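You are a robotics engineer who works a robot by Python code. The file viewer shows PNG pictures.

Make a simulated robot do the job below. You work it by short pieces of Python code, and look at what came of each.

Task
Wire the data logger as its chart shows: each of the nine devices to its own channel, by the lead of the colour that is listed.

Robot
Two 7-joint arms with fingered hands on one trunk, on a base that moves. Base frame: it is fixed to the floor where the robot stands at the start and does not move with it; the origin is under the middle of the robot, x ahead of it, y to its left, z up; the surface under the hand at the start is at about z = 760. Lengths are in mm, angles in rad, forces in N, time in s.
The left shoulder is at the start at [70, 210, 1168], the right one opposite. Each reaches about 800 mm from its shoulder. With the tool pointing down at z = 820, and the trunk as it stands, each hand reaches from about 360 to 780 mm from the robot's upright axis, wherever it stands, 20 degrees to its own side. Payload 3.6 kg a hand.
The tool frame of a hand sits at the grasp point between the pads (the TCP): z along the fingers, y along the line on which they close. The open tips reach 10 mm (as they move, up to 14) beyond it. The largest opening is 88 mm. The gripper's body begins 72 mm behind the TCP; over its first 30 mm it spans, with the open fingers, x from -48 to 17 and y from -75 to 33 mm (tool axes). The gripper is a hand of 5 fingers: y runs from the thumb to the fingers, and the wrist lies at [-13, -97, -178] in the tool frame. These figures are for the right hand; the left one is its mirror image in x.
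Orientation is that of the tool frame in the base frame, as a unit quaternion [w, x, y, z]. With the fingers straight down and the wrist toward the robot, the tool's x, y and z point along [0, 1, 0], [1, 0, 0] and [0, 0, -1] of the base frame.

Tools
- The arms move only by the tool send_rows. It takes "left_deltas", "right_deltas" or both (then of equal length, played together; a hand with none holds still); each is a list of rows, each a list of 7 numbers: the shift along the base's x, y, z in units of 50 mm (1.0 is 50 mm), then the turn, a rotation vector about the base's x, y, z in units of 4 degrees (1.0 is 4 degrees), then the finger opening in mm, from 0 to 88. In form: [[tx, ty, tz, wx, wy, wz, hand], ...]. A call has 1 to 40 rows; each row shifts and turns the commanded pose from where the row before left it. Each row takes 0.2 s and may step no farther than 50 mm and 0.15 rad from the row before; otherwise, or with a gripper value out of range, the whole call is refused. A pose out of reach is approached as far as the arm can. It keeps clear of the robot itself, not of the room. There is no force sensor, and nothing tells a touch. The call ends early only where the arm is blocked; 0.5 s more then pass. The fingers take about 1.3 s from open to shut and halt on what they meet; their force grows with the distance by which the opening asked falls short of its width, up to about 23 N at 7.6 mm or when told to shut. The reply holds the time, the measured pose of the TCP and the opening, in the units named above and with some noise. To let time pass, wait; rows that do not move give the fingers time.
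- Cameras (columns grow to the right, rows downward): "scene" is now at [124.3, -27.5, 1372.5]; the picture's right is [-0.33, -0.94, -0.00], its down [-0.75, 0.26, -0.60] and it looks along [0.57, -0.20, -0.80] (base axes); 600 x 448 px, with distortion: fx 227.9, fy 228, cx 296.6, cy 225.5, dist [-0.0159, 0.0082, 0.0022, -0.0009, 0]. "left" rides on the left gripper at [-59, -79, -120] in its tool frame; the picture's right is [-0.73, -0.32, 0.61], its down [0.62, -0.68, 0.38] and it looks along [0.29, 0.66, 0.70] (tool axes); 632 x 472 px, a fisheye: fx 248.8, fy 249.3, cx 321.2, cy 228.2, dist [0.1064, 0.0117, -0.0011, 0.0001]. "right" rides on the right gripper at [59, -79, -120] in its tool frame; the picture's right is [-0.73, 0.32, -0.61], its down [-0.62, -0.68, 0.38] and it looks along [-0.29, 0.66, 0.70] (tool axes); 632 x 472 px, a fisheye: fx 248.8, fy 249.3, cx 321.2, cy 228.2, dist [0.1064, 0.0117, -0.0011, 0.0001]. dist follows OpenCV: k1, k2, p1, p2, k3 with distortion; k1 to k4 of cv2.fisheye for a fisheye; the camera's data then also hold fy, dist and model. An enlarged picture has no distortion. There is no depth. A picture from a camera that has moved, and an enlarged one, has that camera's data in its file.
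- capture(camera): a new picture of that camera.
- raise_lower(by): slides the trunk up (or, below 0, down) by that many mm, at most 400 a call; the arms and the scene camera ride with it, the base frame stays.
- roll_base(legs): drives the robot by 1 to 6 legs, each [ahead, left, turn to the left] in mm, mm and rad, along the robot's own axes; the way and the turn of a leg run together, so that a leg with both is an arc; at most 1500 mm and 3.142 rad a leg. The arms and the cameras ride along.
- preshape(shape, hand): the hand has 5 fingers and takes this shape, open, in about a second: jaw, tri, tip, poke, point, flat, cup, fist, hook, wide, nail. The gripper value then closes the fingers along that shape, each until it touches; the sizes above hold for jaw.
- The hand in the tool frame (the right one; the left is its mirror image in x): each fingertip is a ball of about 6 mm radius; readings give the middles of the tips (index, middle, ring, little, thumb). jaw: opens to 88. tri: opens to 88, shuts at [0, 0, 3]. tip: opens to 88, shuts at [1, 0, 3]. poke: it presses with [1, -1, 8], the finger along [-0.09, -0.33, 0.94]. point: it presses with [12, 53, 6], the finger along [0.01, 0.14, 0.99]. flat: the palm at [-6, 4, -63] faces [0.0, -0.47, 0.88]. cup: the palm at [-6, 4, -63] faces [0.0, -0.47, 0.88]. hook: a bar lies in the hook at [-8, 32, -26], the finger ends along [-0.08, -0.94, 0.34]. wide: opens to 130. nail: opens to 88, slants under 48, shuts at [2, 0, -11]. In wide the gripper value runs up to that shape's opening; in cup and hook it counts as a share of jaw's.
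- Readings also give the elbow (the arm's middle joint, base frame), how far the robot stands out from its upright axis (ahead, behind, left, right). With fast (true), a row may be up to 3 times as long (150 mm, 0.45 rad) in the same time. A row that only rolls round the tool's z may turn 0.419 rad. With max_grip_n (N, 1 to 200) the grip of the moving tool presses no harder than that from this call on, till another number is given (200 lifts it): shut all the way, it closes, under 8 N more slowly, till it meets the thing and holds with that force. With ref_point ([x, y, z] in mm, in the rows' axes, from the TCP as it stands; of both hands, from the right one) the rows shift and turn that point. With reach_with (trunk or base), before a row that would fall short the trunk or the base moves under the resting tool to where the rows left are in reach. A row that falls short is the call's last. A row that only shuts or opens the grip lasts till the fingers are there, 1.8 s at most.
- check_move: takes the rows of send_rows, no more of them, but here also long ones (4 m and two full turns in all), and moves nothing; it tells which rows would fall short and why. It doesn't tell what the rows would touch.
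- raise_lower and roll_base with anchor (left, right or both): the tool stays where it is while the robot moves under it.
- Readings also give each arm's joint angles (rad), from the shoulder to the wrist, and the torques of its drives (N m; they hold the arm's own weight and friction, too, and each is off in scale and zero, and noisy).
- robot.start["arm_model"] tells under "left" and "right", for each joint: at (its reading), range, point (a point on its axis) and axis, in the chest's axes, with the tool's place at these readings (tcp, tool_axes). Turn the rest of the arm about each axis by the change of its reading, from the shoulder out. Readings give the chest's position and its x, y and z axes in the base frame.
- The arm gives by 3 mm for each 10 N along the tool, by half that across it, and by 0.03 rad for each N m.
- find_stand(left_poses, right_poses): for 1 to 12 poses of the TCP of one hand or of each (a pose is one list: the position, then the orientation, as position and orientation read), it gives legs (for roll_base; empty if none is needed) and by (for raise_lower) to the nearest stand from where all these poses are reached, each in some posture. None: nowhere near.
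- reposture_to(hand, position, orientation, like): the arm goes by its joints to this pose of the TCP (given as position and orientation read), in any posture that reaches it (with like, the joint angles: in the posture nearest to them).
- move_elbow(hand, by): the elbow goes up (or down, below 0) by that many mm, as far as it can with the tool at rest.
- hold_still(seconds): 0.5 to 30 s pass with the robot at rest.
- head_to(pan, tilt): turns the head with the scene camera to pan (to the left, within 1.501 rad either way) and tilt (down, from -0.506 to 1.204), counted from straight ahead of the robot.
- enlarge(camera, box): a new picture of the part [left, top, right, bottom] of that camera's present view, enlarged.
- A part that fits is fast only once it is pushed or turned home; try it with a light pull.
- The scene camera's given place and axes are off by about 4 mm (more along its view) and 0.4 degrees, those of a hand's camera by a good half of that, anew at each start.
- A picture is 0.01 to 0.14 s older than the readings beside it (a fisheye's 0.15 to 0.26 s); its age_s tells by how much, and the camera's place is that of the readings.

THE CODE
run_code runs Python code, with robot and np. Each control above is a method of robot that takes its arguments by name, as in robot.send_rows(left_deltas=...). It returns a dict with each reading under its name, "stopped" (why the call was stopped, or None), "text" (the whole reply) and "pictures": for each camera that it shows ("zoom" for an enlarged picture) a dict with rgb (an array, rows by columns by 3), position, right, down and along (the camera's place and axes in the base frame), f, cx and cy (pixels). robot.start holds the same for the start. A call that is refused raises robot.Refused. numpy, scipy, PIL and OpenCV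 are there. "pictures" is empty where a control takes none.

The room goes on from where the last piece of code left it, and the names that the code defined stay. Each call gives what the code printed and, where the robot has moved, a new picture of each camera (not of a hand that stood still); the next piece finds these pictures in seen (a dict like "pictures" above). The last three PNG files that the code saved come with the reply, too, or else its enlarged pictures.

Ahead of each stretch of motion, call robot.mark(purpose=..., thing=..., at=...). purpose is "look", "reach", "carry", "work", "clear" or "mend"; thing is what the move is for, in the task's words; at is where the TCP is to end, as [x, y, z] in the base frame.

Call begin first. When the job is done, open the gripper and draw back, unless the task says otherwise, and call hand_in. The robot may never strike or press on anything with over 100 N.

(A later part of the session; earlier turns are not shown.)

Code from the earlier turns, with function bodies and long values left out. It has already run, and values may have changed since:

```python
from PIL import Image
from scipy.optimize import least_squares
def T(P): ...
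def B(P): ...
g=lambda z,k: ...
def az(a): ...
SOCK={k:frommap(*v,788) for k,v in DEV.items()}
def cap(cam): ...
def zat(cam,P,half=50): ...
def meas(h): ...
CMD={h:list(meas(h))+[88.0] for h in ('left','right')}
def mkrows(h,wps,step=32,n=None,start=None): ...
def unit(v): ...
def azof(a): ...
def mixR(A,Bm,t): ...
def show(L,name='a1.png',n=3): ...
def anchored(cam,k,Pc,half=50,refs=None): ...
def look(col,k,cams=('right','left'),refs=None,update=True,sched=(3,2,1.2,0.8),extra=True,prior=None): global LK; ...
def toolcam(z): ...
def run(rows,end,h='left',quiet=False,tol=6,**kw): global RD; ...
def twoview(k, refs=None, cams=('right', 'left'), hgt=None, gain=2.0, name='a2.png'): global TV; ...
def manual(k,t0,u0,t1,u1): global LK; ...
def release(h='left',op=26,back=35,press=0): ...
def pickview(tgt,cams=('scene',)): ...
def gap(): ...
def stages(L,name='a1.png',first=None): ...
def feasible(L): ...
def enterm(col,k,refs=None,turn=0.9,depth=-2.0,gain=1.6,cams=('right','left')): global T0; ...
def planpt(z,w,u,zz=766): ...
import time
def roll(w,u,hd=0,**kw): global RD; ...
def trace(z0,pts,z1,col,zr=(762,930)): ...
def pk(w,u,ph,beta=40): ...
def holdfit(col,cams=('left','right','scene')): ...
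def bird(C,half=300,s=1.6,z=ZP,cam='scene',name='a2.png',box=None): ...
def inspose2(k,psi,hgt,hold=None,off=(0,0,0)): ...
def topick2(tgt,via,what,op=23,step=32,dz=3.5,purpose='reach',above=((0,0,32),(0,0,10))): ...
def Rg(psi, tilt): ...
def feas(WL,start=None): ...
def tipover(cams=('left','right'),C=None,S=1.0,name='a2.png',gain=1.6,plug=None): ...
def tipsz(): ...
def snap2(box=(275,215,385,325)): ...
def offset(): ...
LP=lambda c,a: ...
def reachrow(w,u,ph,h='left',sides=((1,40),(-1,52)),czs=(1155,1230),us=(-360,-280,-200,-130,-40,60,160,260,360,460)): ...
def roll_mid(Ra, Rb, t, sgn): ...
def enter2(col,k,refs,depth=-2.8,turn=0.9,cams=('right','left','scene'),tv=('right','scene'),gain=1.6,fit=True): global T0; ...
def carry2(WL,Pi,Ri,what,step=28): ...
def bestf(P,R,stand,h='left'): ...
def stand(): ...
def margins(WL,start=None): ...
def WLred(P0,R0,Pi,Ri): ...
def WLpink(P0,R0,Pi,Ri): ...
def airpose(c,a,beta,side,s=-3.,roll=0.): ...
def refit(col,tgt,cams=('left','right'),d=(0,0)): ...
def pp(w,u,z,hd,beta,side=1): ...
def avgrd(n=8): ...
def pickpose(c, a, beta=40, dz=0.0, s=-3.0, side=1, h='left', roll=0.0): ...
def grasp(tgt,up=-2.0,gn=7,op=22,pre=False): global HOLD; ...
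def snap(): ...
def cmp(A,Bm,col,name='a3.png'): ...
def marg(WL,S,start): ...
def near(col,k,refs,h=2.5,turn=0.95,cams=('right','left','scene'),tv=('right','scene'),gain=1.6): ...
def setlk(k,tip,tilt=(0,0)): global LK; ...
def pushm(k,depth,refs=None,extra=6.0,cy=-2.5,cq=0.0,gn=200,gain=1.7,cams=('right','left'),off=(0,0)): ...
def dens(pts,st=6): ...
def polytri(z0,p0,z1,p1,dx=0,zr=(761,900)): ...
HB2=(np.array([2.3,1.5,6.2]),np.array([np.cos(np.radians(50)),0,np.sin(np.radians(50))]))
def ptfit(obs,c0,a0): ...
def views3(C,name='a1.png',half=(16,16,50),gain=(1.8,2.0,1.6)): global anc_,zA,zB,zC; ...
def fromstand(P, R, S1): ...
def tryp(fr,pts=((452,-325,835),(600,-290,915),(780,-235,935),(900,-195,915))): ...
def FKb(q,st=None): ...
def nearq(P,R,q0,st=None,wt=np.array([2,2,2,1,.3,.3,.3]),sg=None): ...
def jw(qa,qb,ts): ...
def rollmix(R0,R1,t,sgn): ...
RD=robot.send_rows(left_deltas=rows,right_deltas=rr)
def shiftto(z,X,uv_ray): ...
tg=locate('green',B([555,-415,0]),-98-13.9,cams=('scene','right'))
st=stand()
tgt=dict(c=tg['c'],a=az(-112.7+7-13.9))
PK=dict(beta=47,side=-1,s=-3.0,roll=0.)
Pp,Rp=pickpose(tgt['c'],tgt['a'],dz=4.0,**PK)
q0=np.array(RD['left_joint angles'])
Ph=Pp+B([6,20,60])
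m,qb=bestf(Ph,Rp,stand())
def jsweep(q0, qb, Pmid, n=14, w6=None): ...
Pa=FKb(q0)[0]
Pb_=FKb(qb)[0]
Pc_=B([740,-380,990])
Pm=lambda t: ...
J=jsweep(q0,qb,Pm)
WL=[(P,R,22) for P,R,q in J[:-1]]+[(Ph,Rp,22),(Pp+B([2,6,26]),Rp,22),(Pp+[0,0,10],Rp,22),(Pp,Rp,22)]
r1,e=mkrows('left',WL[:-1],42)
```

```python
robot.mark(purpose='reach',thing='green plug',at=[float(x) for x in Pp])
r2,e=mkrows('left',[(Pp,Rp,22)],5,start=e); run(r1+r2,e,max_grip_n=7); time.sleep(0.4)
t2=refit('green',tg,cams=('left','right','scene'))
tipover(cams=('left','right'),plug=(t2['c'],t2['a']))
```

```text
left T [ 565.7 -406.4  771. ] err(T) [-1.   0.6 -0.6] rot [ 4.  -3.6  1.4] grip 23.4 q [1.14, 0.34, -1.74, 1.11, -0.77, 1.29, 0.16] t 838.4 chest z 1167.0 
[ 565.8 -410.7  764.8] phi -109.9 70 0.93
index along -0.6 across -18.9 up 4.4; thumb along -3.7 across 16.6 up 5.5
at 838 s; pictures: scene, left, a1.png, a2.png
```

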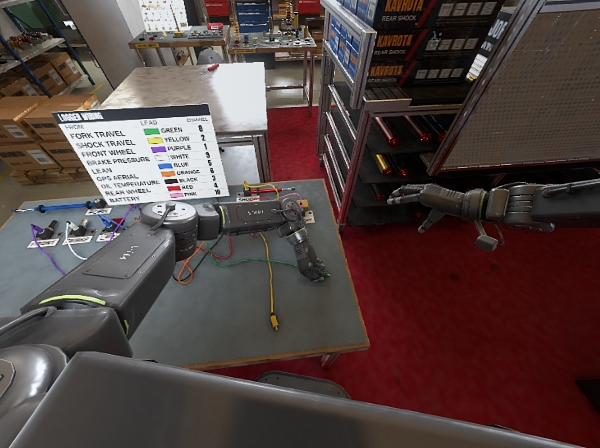

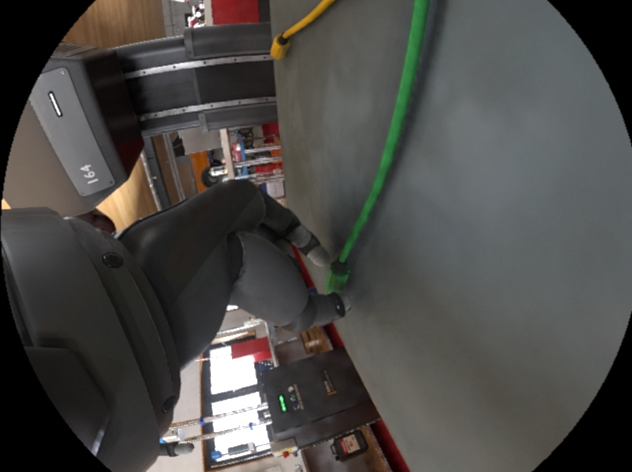

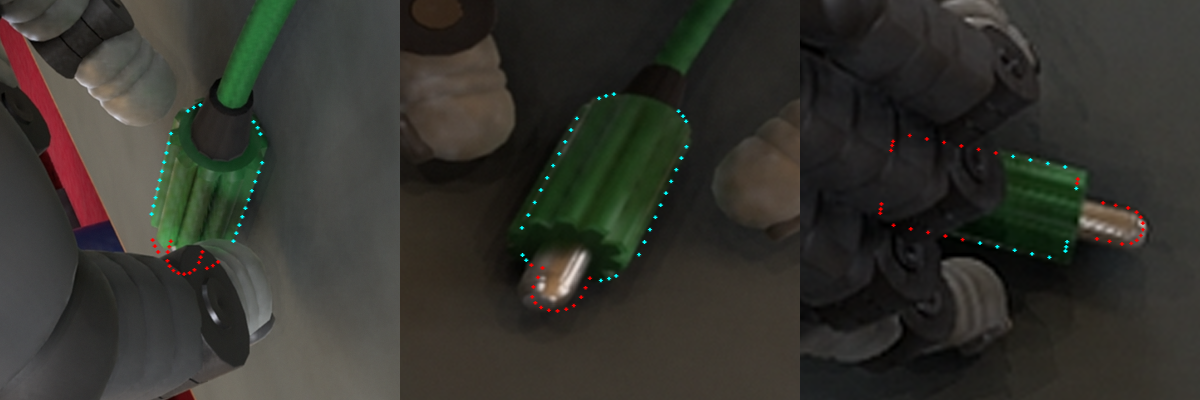

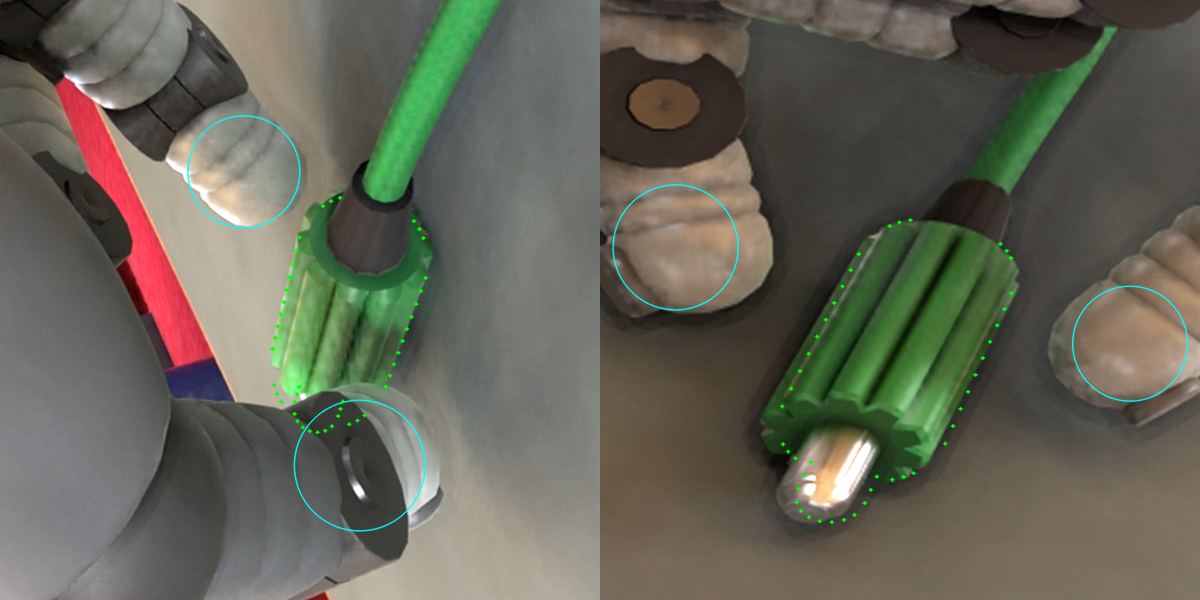

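```python
tgt=dict(c=t2['c'],a=az(-106-13.9)); PK['s']=-3.5
grasp(tgt,up=-2.0,gn=7); time.sleep(0.3)
o=holdfit('green',cams=('left','right','scene')); offset()
P0,R0,_=CMD['left']
for s_ in ((149,200,-14.6,1167),(149,250,-14.6,1167),(149,300,-14.6,1167),(149,350,-14.6,1167),(160,250,-14.6,1167)):
    print(s_,[(psi,round(bestf(*inspose2('FORK',psi,-9.6),s_)[0],2)) for psi in (0,15,30,45,60)], np.round(bestf(*inspose2('FORK',30,-9.6),s_)[1],2).tolist())
```

```text
down TCPz 767.5 cmd 765.6 idx 765.7 thb 765.6  [0.1, 17.6, 2.8] [0.3, -17.2, 3.0] [ 0.5  0.6 -9.2]
firm TCPz 769.1 cmd 765.6 idx 766.1 thb 766.8  [0.1, 15.3, 4.6] [0.0, -8.1, 3.3] [  2.8  -2.7 -11.8] 23.4
hold c [0.9 3.2 5.6] a [64.5 -2.7 76.4] alpha -40.2
58 0.91
offset out 0.5  along -1.8  y -0.3 gap 23.4
(149, 200, -14.6, 1167) [(0, -9), (15, 0.4), (30, 0.63), (45, 0.72), (60, 0.55)] [0.65, 0.27, 0.09, 0.93, 0.33, -0.69, 0.7]
(149, 250, -14.6, 1167) [(0, -9), (15, 0.44), (30, 0.64), (45, 0.68), (60, 0.5)] [0.67, 0.24, -0.06, 0.94, 0.24, -0.67, 0.91]
(149, 300, -14.6, 1167) [(0, -9), (15, 0.43), (30, 0.59), (45, 0.61), (60, 0.47)] [0.71, 0.21, -0.21, 0.89, 0.14, -0.66, 1.11]
(149, 350, -14.6, 1167) [(0, -9), (15, 0.36), (30, 0.5), (45, 0.48), (60, 0.28)] [0.77, 0.12, -0.26, 0.8, 0.02, -0.64, 1.24]
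(160, 250, -14.6, 1167) [(0, 0.13), (15, 0.56), (30, 0.72), (45, 0.65), (60, 0.48)] [0.66, 0.41, -0.39, 1.02, 0.33, -0.66, 1.21]
at 841 s; pictures: scene, left, a1.png
```

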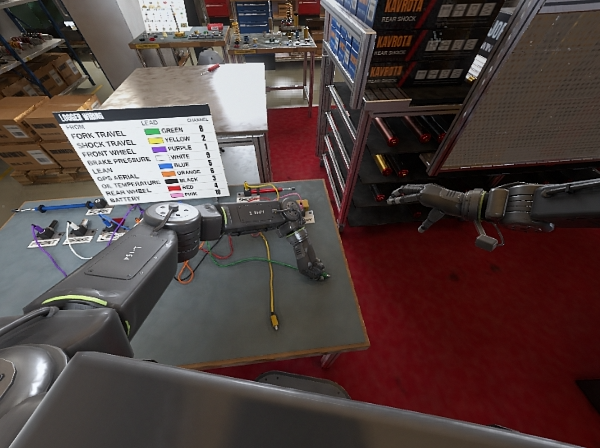

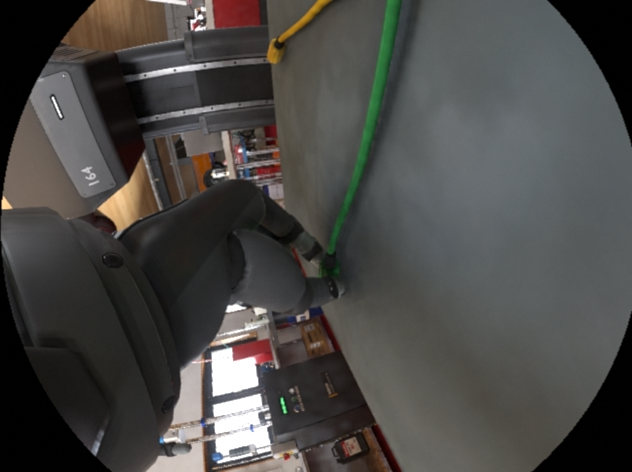

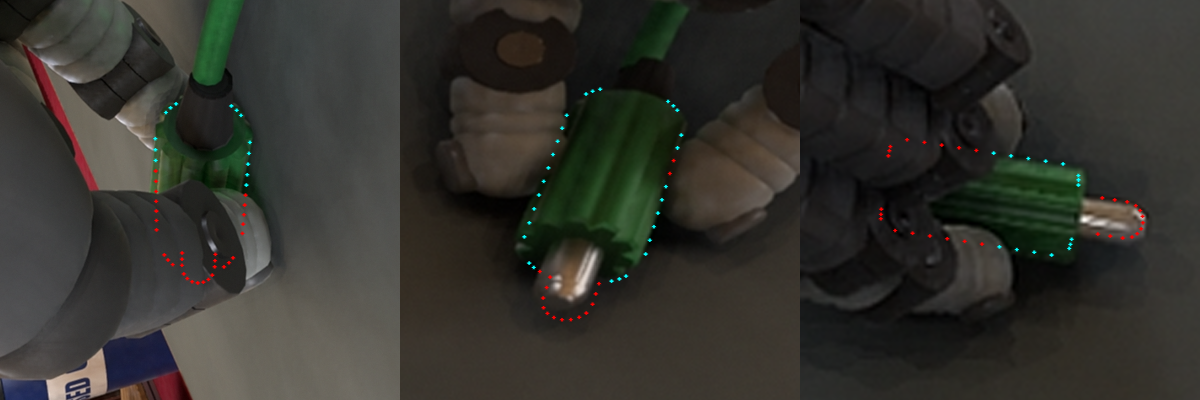

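```python
k='FORK'; RF=['FORK',2,7]
HOLD=(np.array([1.0,1.5,5.6]),unit(np.array([0.66,0,0.75])))
S1=(149,235,-14.6,1167)
Pi,Ri=inspose2('FORK',30,8); mi,qi=bestf(Pi+[0,0,90],Ri,S1); print(mi,np.round(qi,2).tolist())
Rmid=rollmix(Ri,Rg(-100,40),0.35,1); Pmid=B([700,360,935]); print('psi',azof(Rmid[:,1])+13.9,T(Rmid[:,2]))
Pm0,Rm0=fromstand(Pmid,Rmid,S1); print(T(Pm0))
q0=np.array(RD['left_joint angles']); qa=nearq(P0+B([3,8,35]),R0,q0)
m,qb=bestf(Pm0,Rm0,stand()); print(m,np.round(qb,2).tolist(),np.round(qa,2).tolist())
qb=nearq(Pm0,Rm0,np.array([0.9,0.8,-0.9,1.8,0.3,-0.7,0.9]),sg=-1); print(np.round(qb,2).tolist())
Pa=FKb(qa)[0]; Pb_=FKb(qb)[0]; Pc_=B([640,-340,945])
J=jsweep(qa,qb,lambda t:(1-t)**2*Pa+2*t*(1-t)*Pc_+t*t*Pb_,n=12)
for P,R,q in J: print(T(P),'psi %.0f'%(azof(R[:,1])+13.9),'z',T(R[:,2]).round(2).tolist(),'cam',T(P+R@np.array([-59,-79,-120.])),np.round(q,2).tolist())
WL=[(P0+B([3,8,35]),R0,0)]+[(P,R,0) for P,R,q in J]
print(feas(WL)); r1,e=mkrows('left',WL,34); print(len(r1),robot.check_move(left_deltas=r1[:40])['text'][:300])
```

```text
0.8728851842843883 [1.39, 0.82, -1.69, 1.2, 0.81, -0.54, 1.91]
psi -9.376353859158721 [ 0.5 -0.4 -0.8]
[ 699.9 -156.9  935. ]
0.2772050821309757 [-0.14, 0.62, 0.08, 2.24, 0.5, -0.75, 0.5] [1.19, 0.36, -1.72, 1.14, -0.76, 1.34, 0.19]
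[0.65, 1.4, -1.14, 2.24, -0.28, -0.63, 1.94]
[ 583.2 -387.8  823.3] psi 177 z [-0.07, -0.74, -0.66] cam [ 671.2 -264.   856.2] [1.18, 0.52, -1.67, 1.32, -0.72, 1.18, 0.33]
[ 594.5 -375.6  844.1] psi 190 z [0.06, -0.75, -0.65] cam [ 653.9 -234.4  870.3] [1.16, 0.65, -1.62, 1.47, -0.68, 1.01, 0.48]
[ 605.6 -361.6  862.8] psi -157 z [0.17, -0.74, -0.66] cam [ 633.3 -210.1  882.9] [1.13, 0.77, -1.57, 1.61, -0.64, 0.85, 0.63]
[ 616.6 -345.9  879.3] psi -143 z [0.26, -0.7, -0.67] cam [ 611.5 -191.5  895.5] [1.09, 0.88, -1.52, 1.72, -0.6, 0.68, 0.77]
[ 627.5 -328.4  893.8] psi -129 z [0.32, -0.65, -0.69] cam [ 590.5 -178.3  908.8] [1.04, 0.98, -1.48, 1.82, -0.56, 0.52, 0.92]
[ 638.2 -309.1  906. ] psi -114 z [0.36, -0.6, -0.71] cam [ 572.  -169.6  923. ] [0.99, 1.07, -1.43, 1.91, -0.52, 0.35, 1.06]
[ 648.8 -288.1  916.2] psi -98 z [0.38, -0.56, -0.74] cam [ 557.4 -164.4  937.9] [0.94, 1.14, -1.38, 1.99, -0.48, 0.19, 1.21]
[ 659.3 -265.3  924.2] psi -80 z [0.4, -0.52, -0.76] cam [ 547.5 -161.4  953.1] [0.89, 1.21, -1.33, 2.06, -0.44, 0.02, 1.36]
[ 669.6 -240.8  930.1] psi -62 z [0.4, -0.49, -0.77] cam [ 542.9 -159.4  967.9] [0.83, 1.28, -1.28, 2.12, -0.4, -0.14, 1.5]
[ 679.9 -214.6  933.8] psi -44 z [0.41, -0.46, -0.78] cam [ 543.6 -157.2  981.5] [0.77, 1.33, -1.24, 2.17, -0.36, -0.3, 1.65]
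[ 689.9 -186.6  935.4] psi -26 z [0.43, -0.44, -0.79] cam [ 549.6 -153.8  993.2] [0.71, 1.37, -1.19, 2.21, -0.32, -0.47, 1.79]
[ 699.8 -156.9  934.9] psi -9 z [0.45, -0.42, -0.78] cam [ 560.3 -148.1 1002.5] [0.65, 1.4, -1.14, 2.24, -0.28, -0.63, 1.94]
(True, 'every row is in reach')
30 every row is in reach
left fingertips at the last pose, as now bent (base frame): [[653.0, -327.0, 938.0], [628.0, -291.0, 964.0], [631.0, -276.0, 963.0], [634.0, -266.0, 964.0], [637.0, -319.0, 929.0]]
at 841 s; pictures: scene
```

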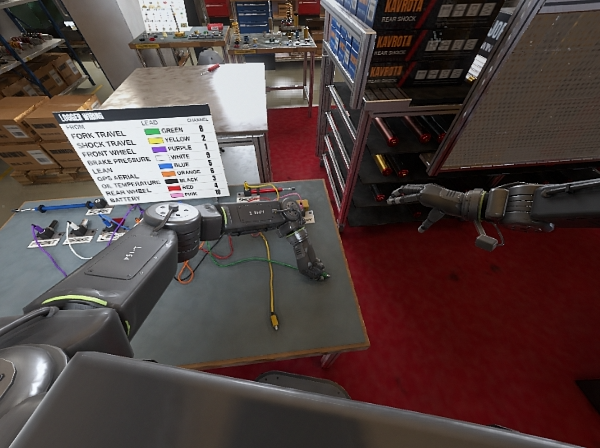

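```python
robot.mark(purpose='carry',thing='green plug to FORK',at=[float(x) for x in Pi])
run(r1,e); print(gap(),tipsz()); time.sleep(0.4)
o=holdfit('green',cams=('left','right','scene')); offset(); print(RD['stands out'],T(RD['left_elbow']))
bird((650,0),half=330,s=1.5)
```

```text
left T [ 700.2 -156.2  934.2] err(T) [ 0.4  0.7 -0.7] rot [-3.1  7.2 -5. ] grip 1.3 q [0.05, 1.3, -0.48, 2.25, -0.16, -0.59, 1.7] t 847.3 chest z 1167.3 
21.4 TCPz 934.2 cmd 934.9 idx 936.2 thb 927.1  [0.0, 12.1, 5.9] [0.0, -9.3, 2.6]
hold c [0.7 2.6 6.7] a [63.7  3.8 77. ] alpha -39.6
62 0.98
offset out 0.9  along -2.4  y 1.5 gap 21.4
[570.0, 267.0, 577.0, 483.0] [ 375.3  179.4 1070.3]
at 847 s; pictures: scene, left, a1.png, a2.png
```

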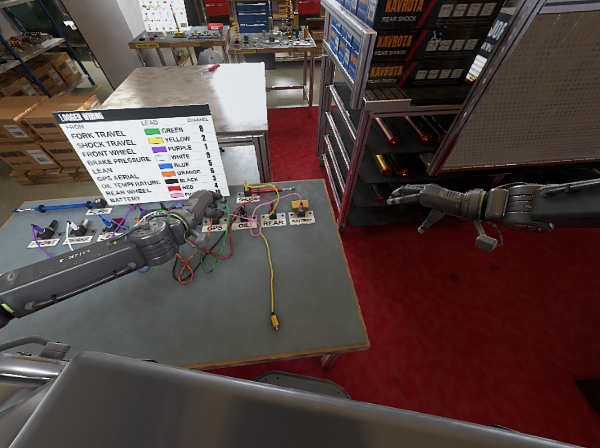

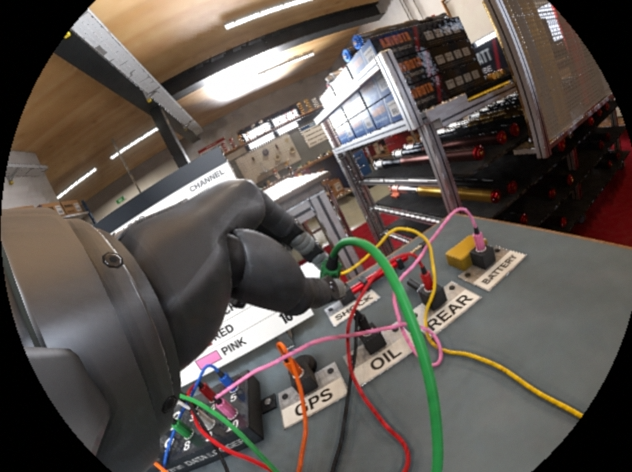

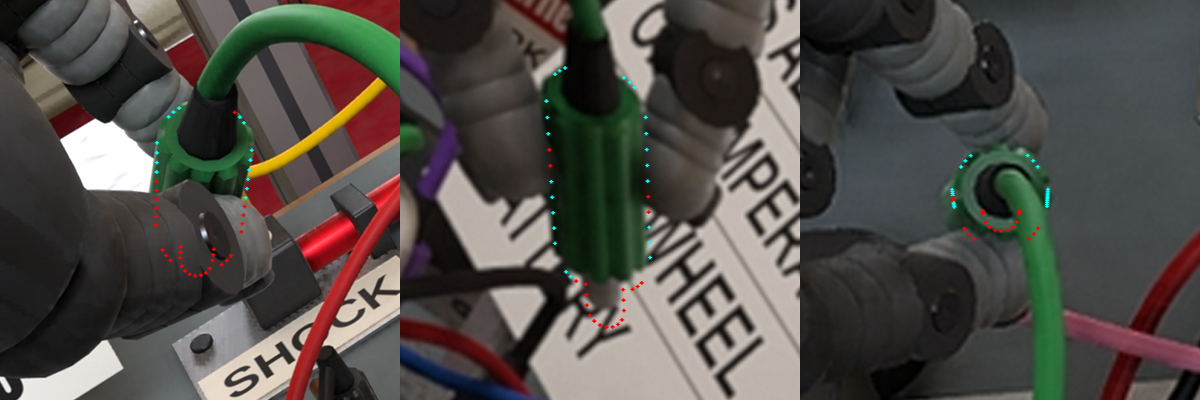

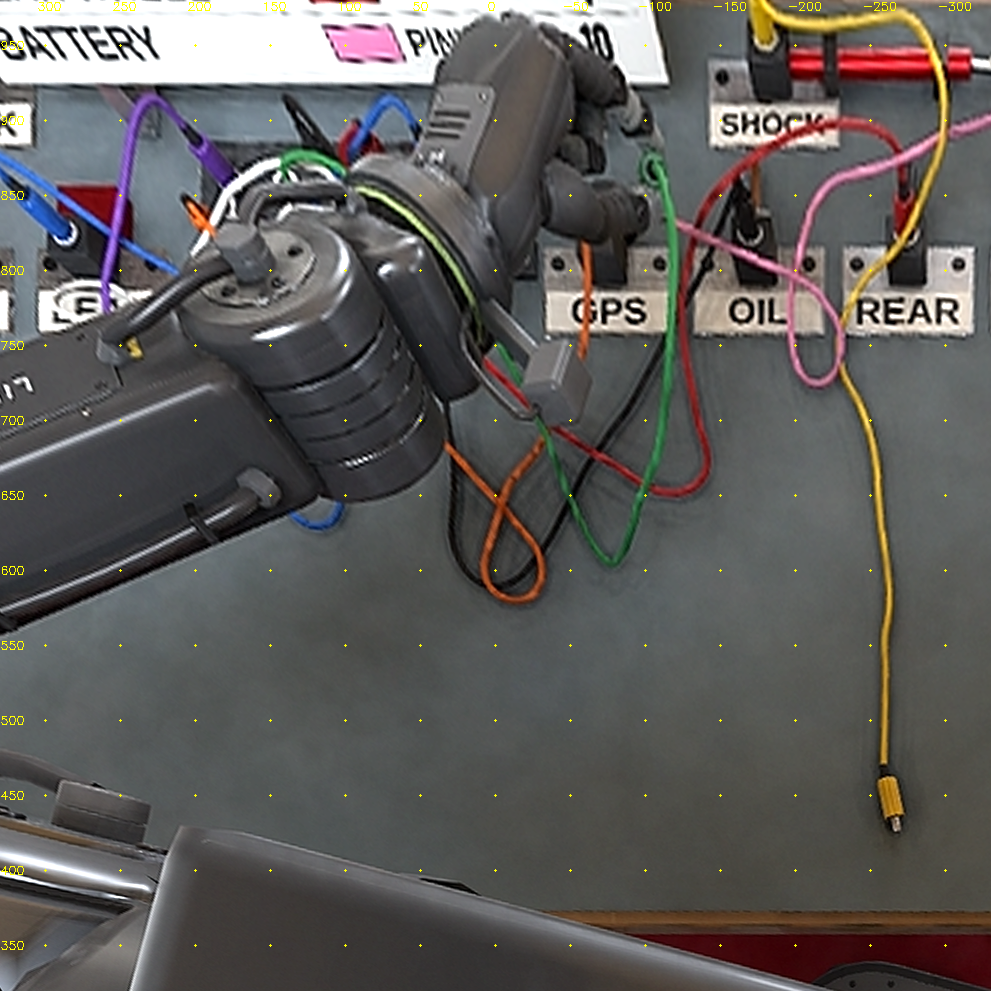

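```python
print(RD['head pan, tilt'])
robot.mark(purpose='look',thing='way to FORK',at=[float(x) for x in CMD['left'][0]])
RD=robot.head_to(pan=0.35,tilt=RD['head pan, tilt'][1])
p=cap('scene'); Image.fromarray(p['rgb']).resize((1200,896),Image.BICUBIC).save('a1.png')
```

```text
[0.152, 0.902]
at 848 s; pictures: scene, a1.png
```

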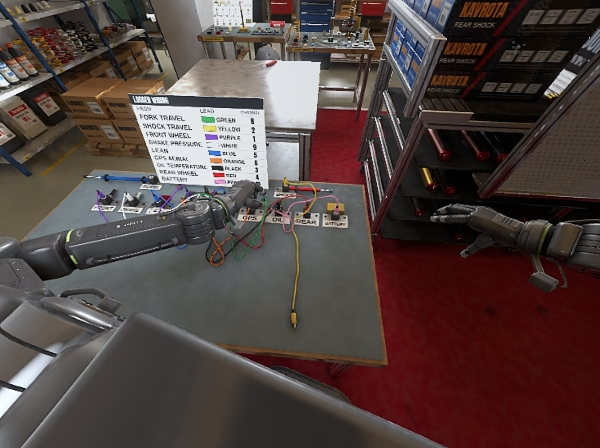

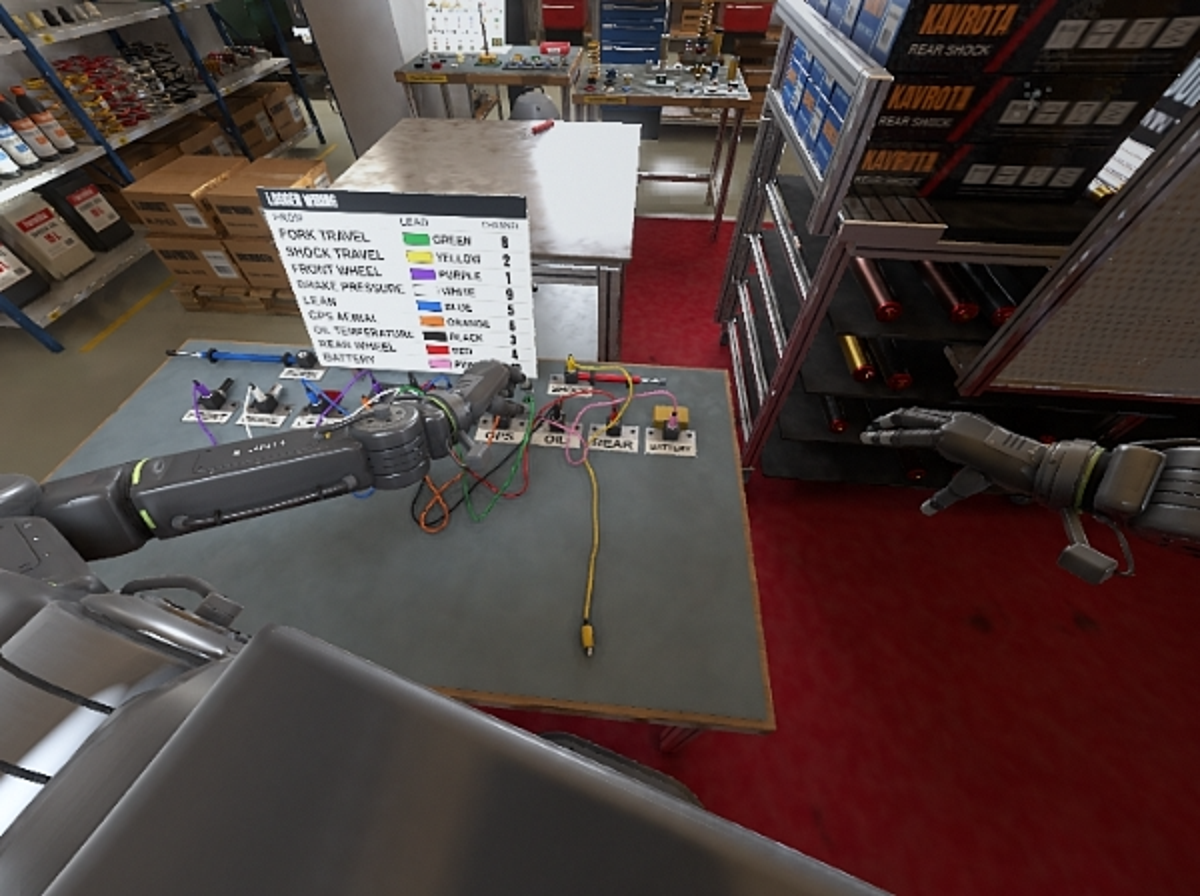

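```python
robot.mark(purpose='carry',thing='green plug to FORK',at=[float(x) for x in Pi])
roll(149,235,-14.6); CMD['left'][2]=0.; print(gap()); time.sleep(0.4)
o=holdfit('green',cams=('left','right','scene')); offset()
bird((720,230),half=300,s=1.6)
for cam in ('scene','right','left'):
    cap(cam); z,b=anchored(cam,'FORK',SOCK['FORK'],half=30,refs=RF); print(cam,b)
```

```text
stopped None base [154.3 239.2   0. ] hd -15.0 chest z 1166.9
left T [704.7 361.7 934.9] err(T) [0. 0. 0.] rot [0. 0. 0.] grip 1.2 q [0.05, 1.3, -0.48, 2.25, -0.16, -0.59, 1.7] t 851.6 chest z 1166.9 
21.4
hold c [0.7 2.2 5.3] a [69.   7.4 72. ] alpha -43.8
68 0.99
offset out 0.1  along -1.3  y 1.0 gap 21.4
scene ('FORK', array([0.1, 0.7, 0.1]), np.float64(7.676326820733307))
right ('FORK', array([-0.3,  0.1, -0.5]), np.float64(7.827892997329976))
left None
at 852 s; pictures: scene, right, left, a1.png, a2.png
```

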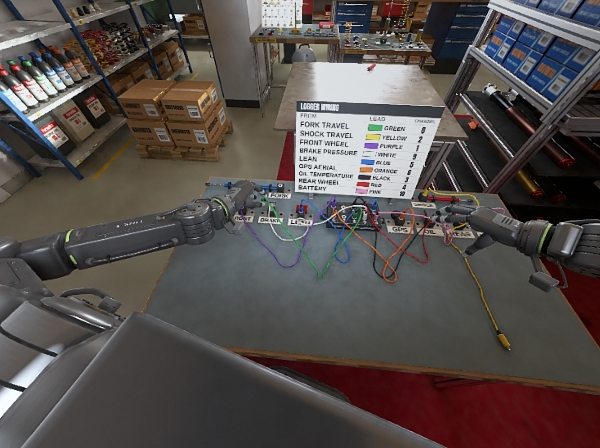

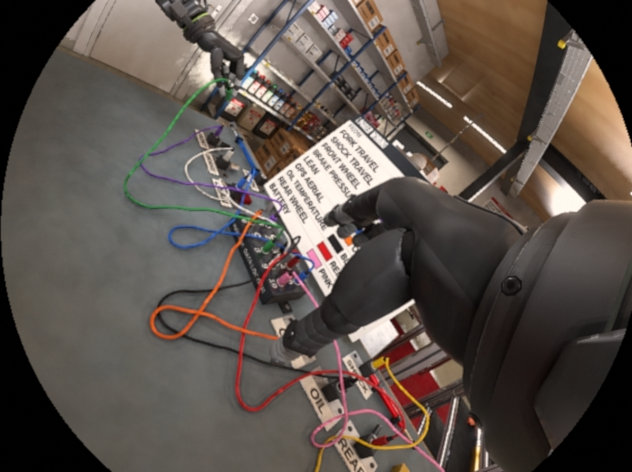

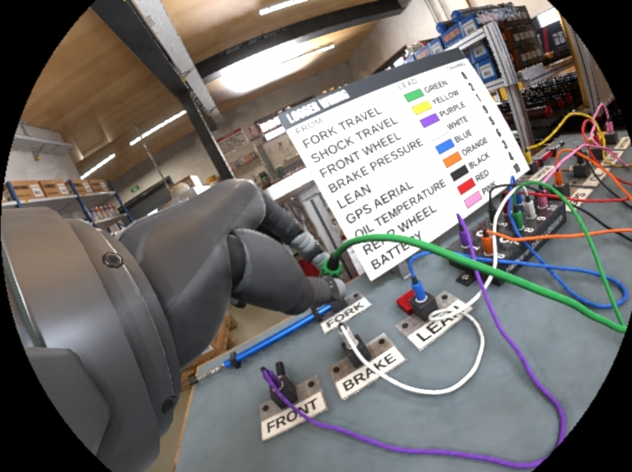

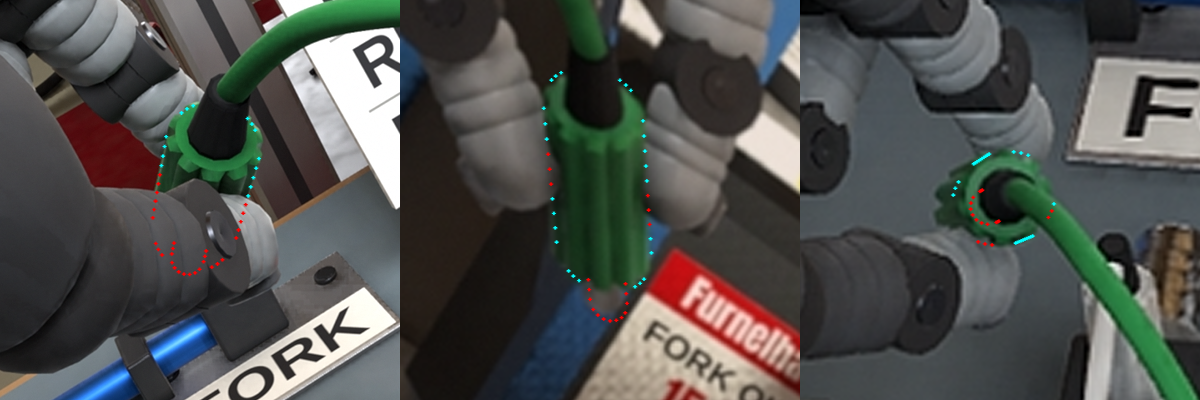

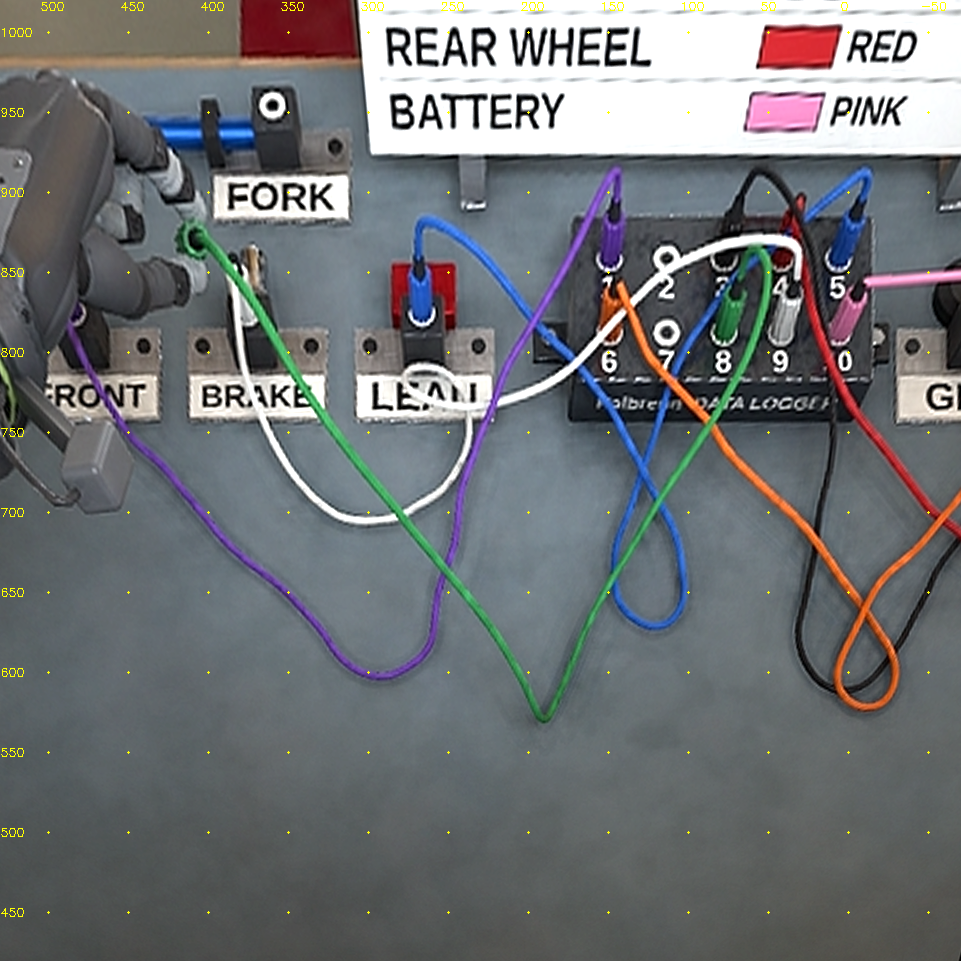

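```python
P0,R0,_=CMD['left']; Pi,Ri=inspose2('FORK',32,7)
WL=[(B([800,360,930]),mixR(R0,Ri,0.5),0),(B([900,360,900]),mixR(R0,Ri,0.95),0),(Pi+B([-2,0,32]),Ri,0)]
print(margins(WL+[(Pi,Ri)]))
carry2(WL,Pi,Ri,'green plug to FORK')
o=look('green',k,cams=('right','left','scene'),refs=RF,prior=LP); offset()
twoview(k,RF,cams=('right','scene'),gain=2.0)
```

```text
[0.27, 0.32, 0.37, 0.44, 0.5, 0.58, 0.67, 0.78, 0.8, 0.82, 0.83, 0.89, 0.8, 0.71]
left T [926.  359.3 820.1] err(T) [-1.   2.  -1.4] rot [ 0.9 -3.9  2.2] grip 1.6 q [0.74, 0.59, -0.66, 1.05, 0.55, -0.63, 1.43] t 856.5 chest z 1166.2 
TCPz 820.1 cmd 821.5 idx 816.1 thb 818.5  [-0.5, 13.0, 4.7] [0.5, -8.0, 2.5] 21.0
right ring ('FORK', array([-0.1, -0.1, -0.4]), np.float64(7.94)); left ring None; scene ring (2, array([ 0.1,  0.7, -0.1]), np.float64(7.67)); 
hold c [-1.5  1.9  4.8] a [62.  17.6 76.4] alpha -39.0
tip-sock [2.7 0.6 7.8] tilt% [13.4 -1.2] n 45 0.98
offset out 2.0  along 0.2  y -0.4 gap 21.0
right ('FORK', array([-0.2, -0. , -0.4])) scene (2, array([ 0.1,  0.7, -0.1]))
at 856 s; pictures: scene, left, a1.png, a2.png
```

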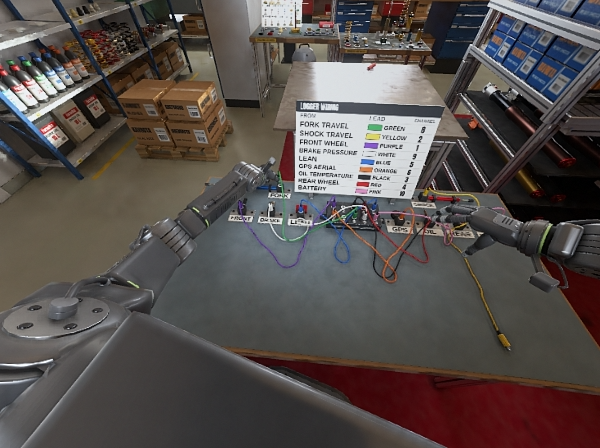

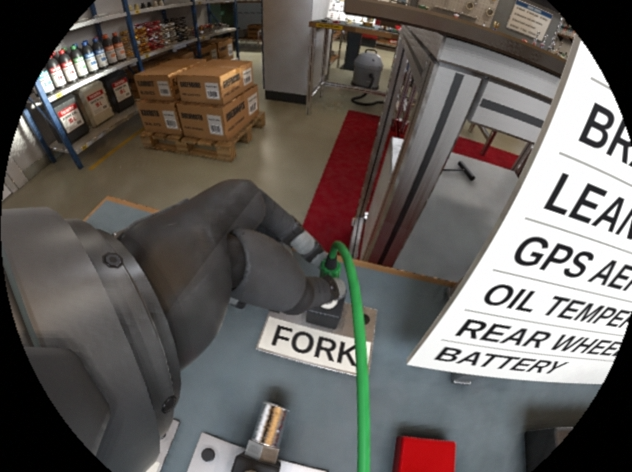

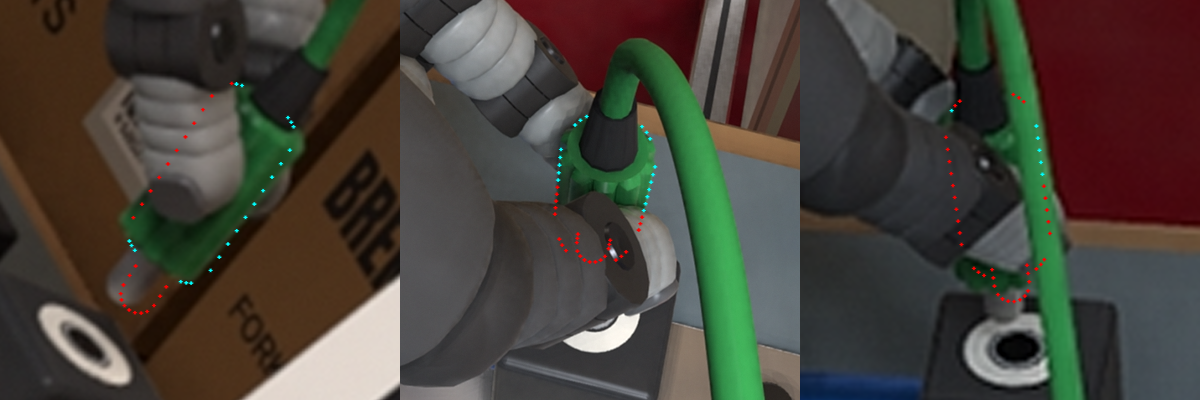

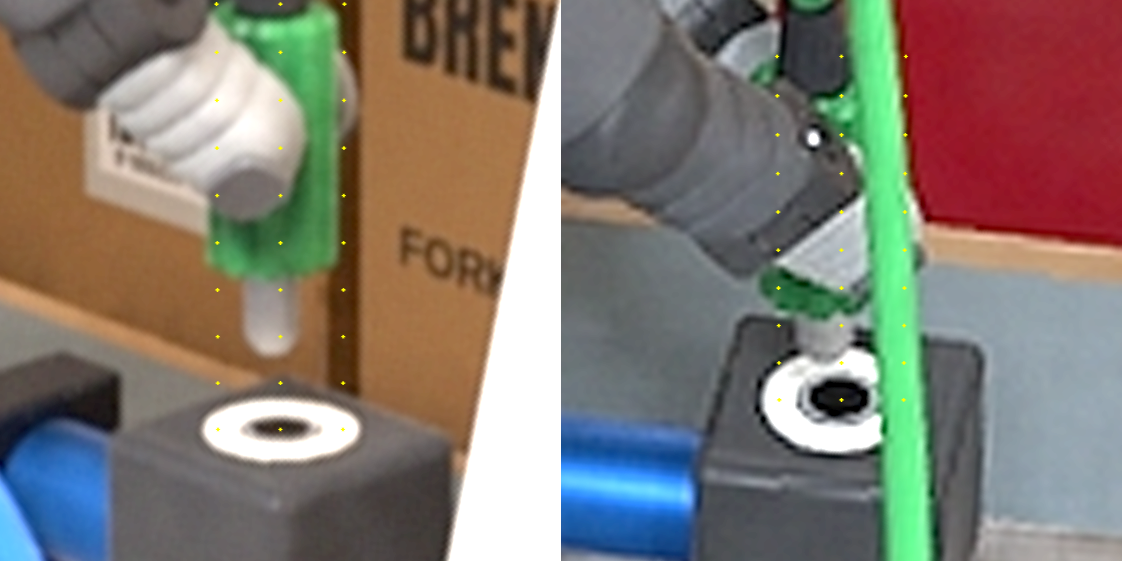

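```python
manual(k,(270,331),(272,20),(828-561,334),(816-561,61)); offset()
```

```text
hold c [-1.2  2.8  4.3] a [68.5  0.3 72.9] alpha -43.2
tip-sock [-1.1  0.8  7.7] tilt% [-5.1 -4.4] [0.5, 0.5]
offset out 1.3  along 0.3  y 0.4 gap 21.0
at 856 s; pictures: none, as the robot has not moved
```

```python
setlk(k,(-0.9,0.8,7.7),(-2.5,-2))
enter2('green',k,RF,depth=-4.5,turn=0.5,fit=False,tv=('right','scene'),gain=2.0); print(gap())
```

```text
hold c [-1.4  2.2  4.5] a [68.9  3.8 72.4] alpha -43.6
left T [926.5 358.8 812.2] err(T) [-1.   2.6  2.9] rot [-0.8 -0.8  2.4] grip 2.5 q [0.74, 0.57, -0.66, 1.01, 0.53, -0.6, 1.43] t 858.4 chest z 1166.2 
[ 0.7 -0.3 -5.2] TCPz 812.2 cmd 809.3 idx 809.2 thb 811.7  [-2.0, 11.5, 5.2] [-1.0, -7.7, 2.3]
right ('FORK', array([-1.2,  0.9, -0.6])) scene (2, array([ 0. ,  0.6, -0.1])) 
19.2
at 858 s; pictures: scene, left, a2.png
```

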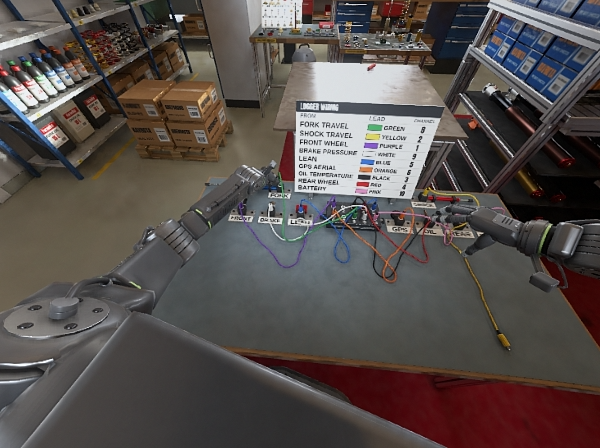

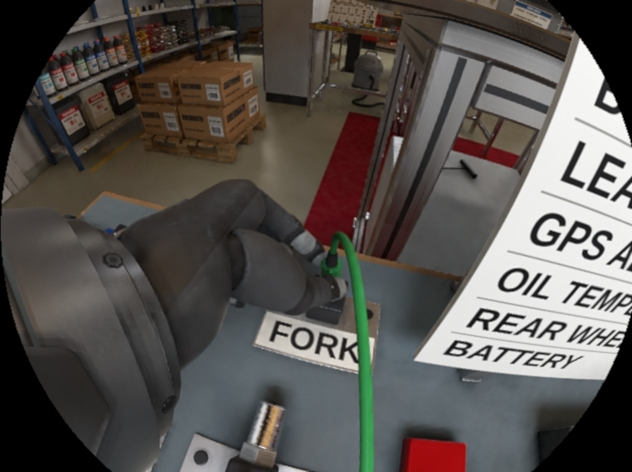

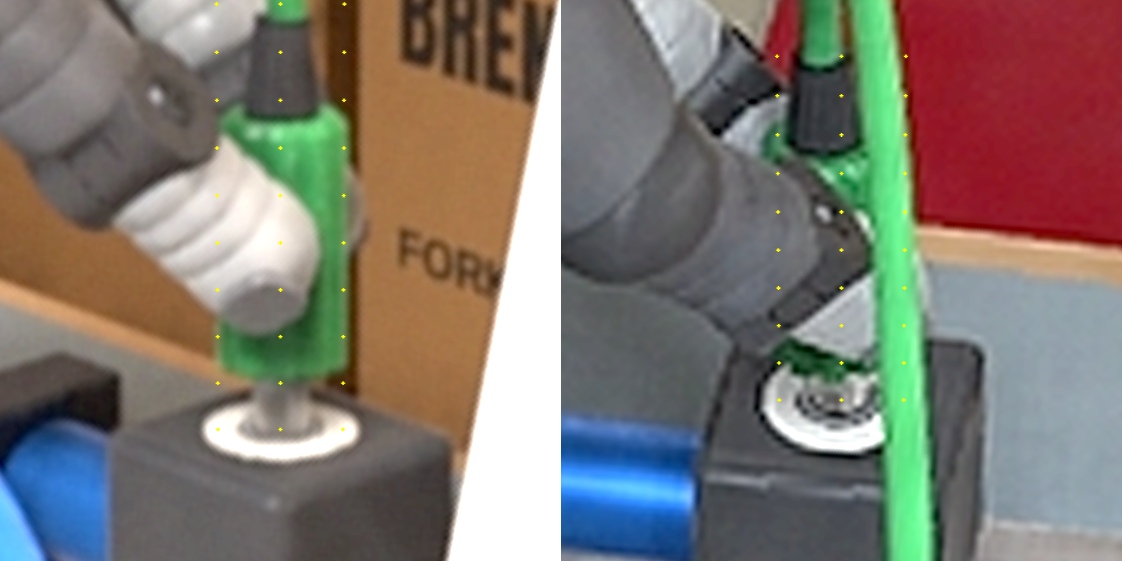

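```python
pushm(k,2.7,refs=RF,extra=5.5,cy=-1,gn=15,gain=2.0,cams=('right','scene'),off=(-0.3,-0.8)); print(tipsz(),gap())
```

```text
left T [925.1 357.  803.7] err(T) [-1.3  2.2  6.8] rot [-2.9 -8.   0.7] grip 3.5 q [0.73, 0.55, -0.66, 0.98, 0.52, -0.56, 1.42] t 860.4 chest z 1165.5 
F [  0.3  -2.  -14.2] [-0.4, 11.6, 3.6] [-1.0, -7.2, 3.1]
right None scene (2, array([ 0.1,  0.7, -0. ])) 
TCPz 803.7 cmd 796.9 idx 800.8 thb 802.5  [-0.4, 11.6, 3.6] [-1.0, -7.2, 3.1] 18.8
at 860 s; pictures: scene, left, a2.png
```

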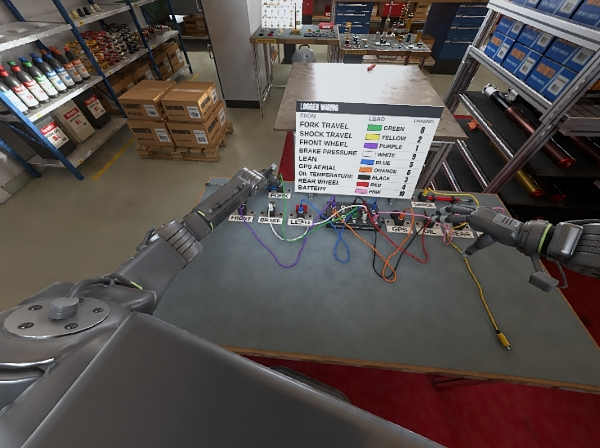

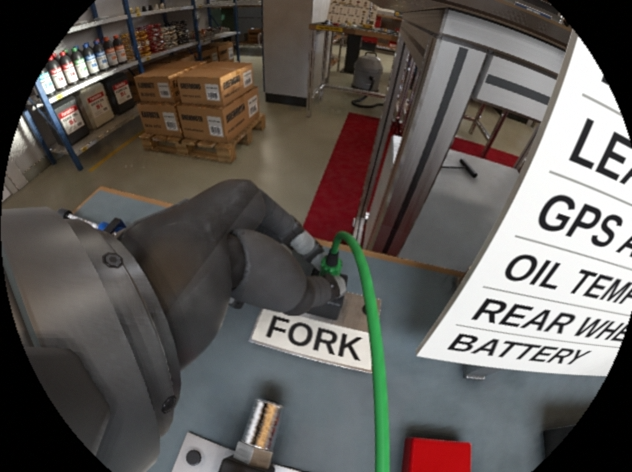

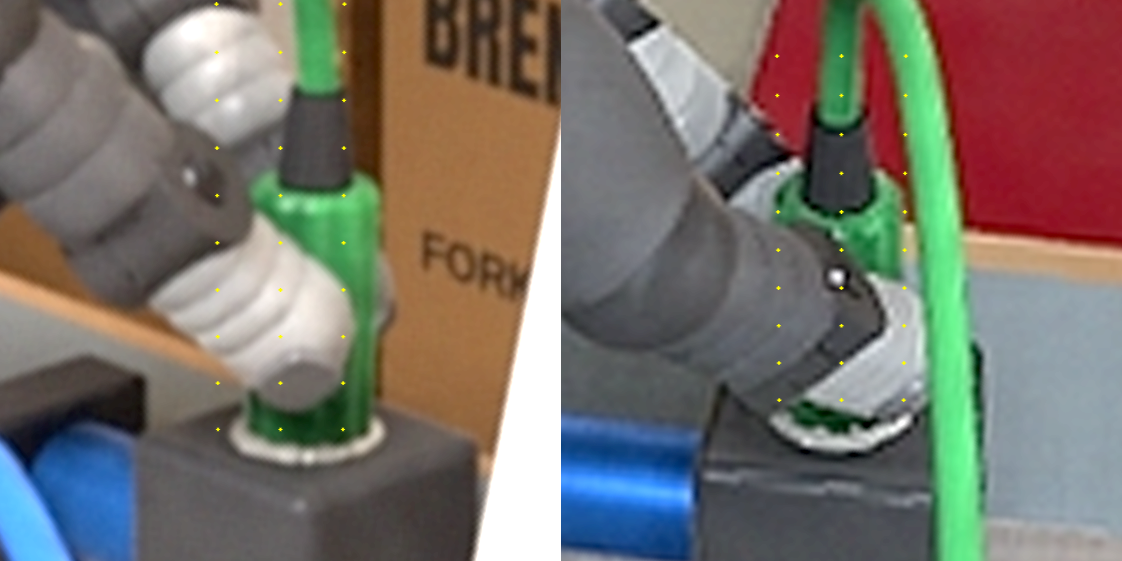

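```python
C=B([815,110,825])
cap('scene'); zS,b1=anchored('scene',2,C,half=26,refs=[7]); cap('right'); zR,b2=anchored('right',2,C,half=42,refs=[7]); print(b1,b2)
cap('left'); zL=toolcam(zat('left',C,70)) if zat('left',C,70) is not None else None
show([g(zS,1.6),g(zR,1.7)]+([g(zL,1.6)] if zL else []),'a1.png')
```

```text
(2, array([0.4, 0.7, 0. ]), np.float64(7.683974293898782)) None
at 860 s; pictures: a1.png
```

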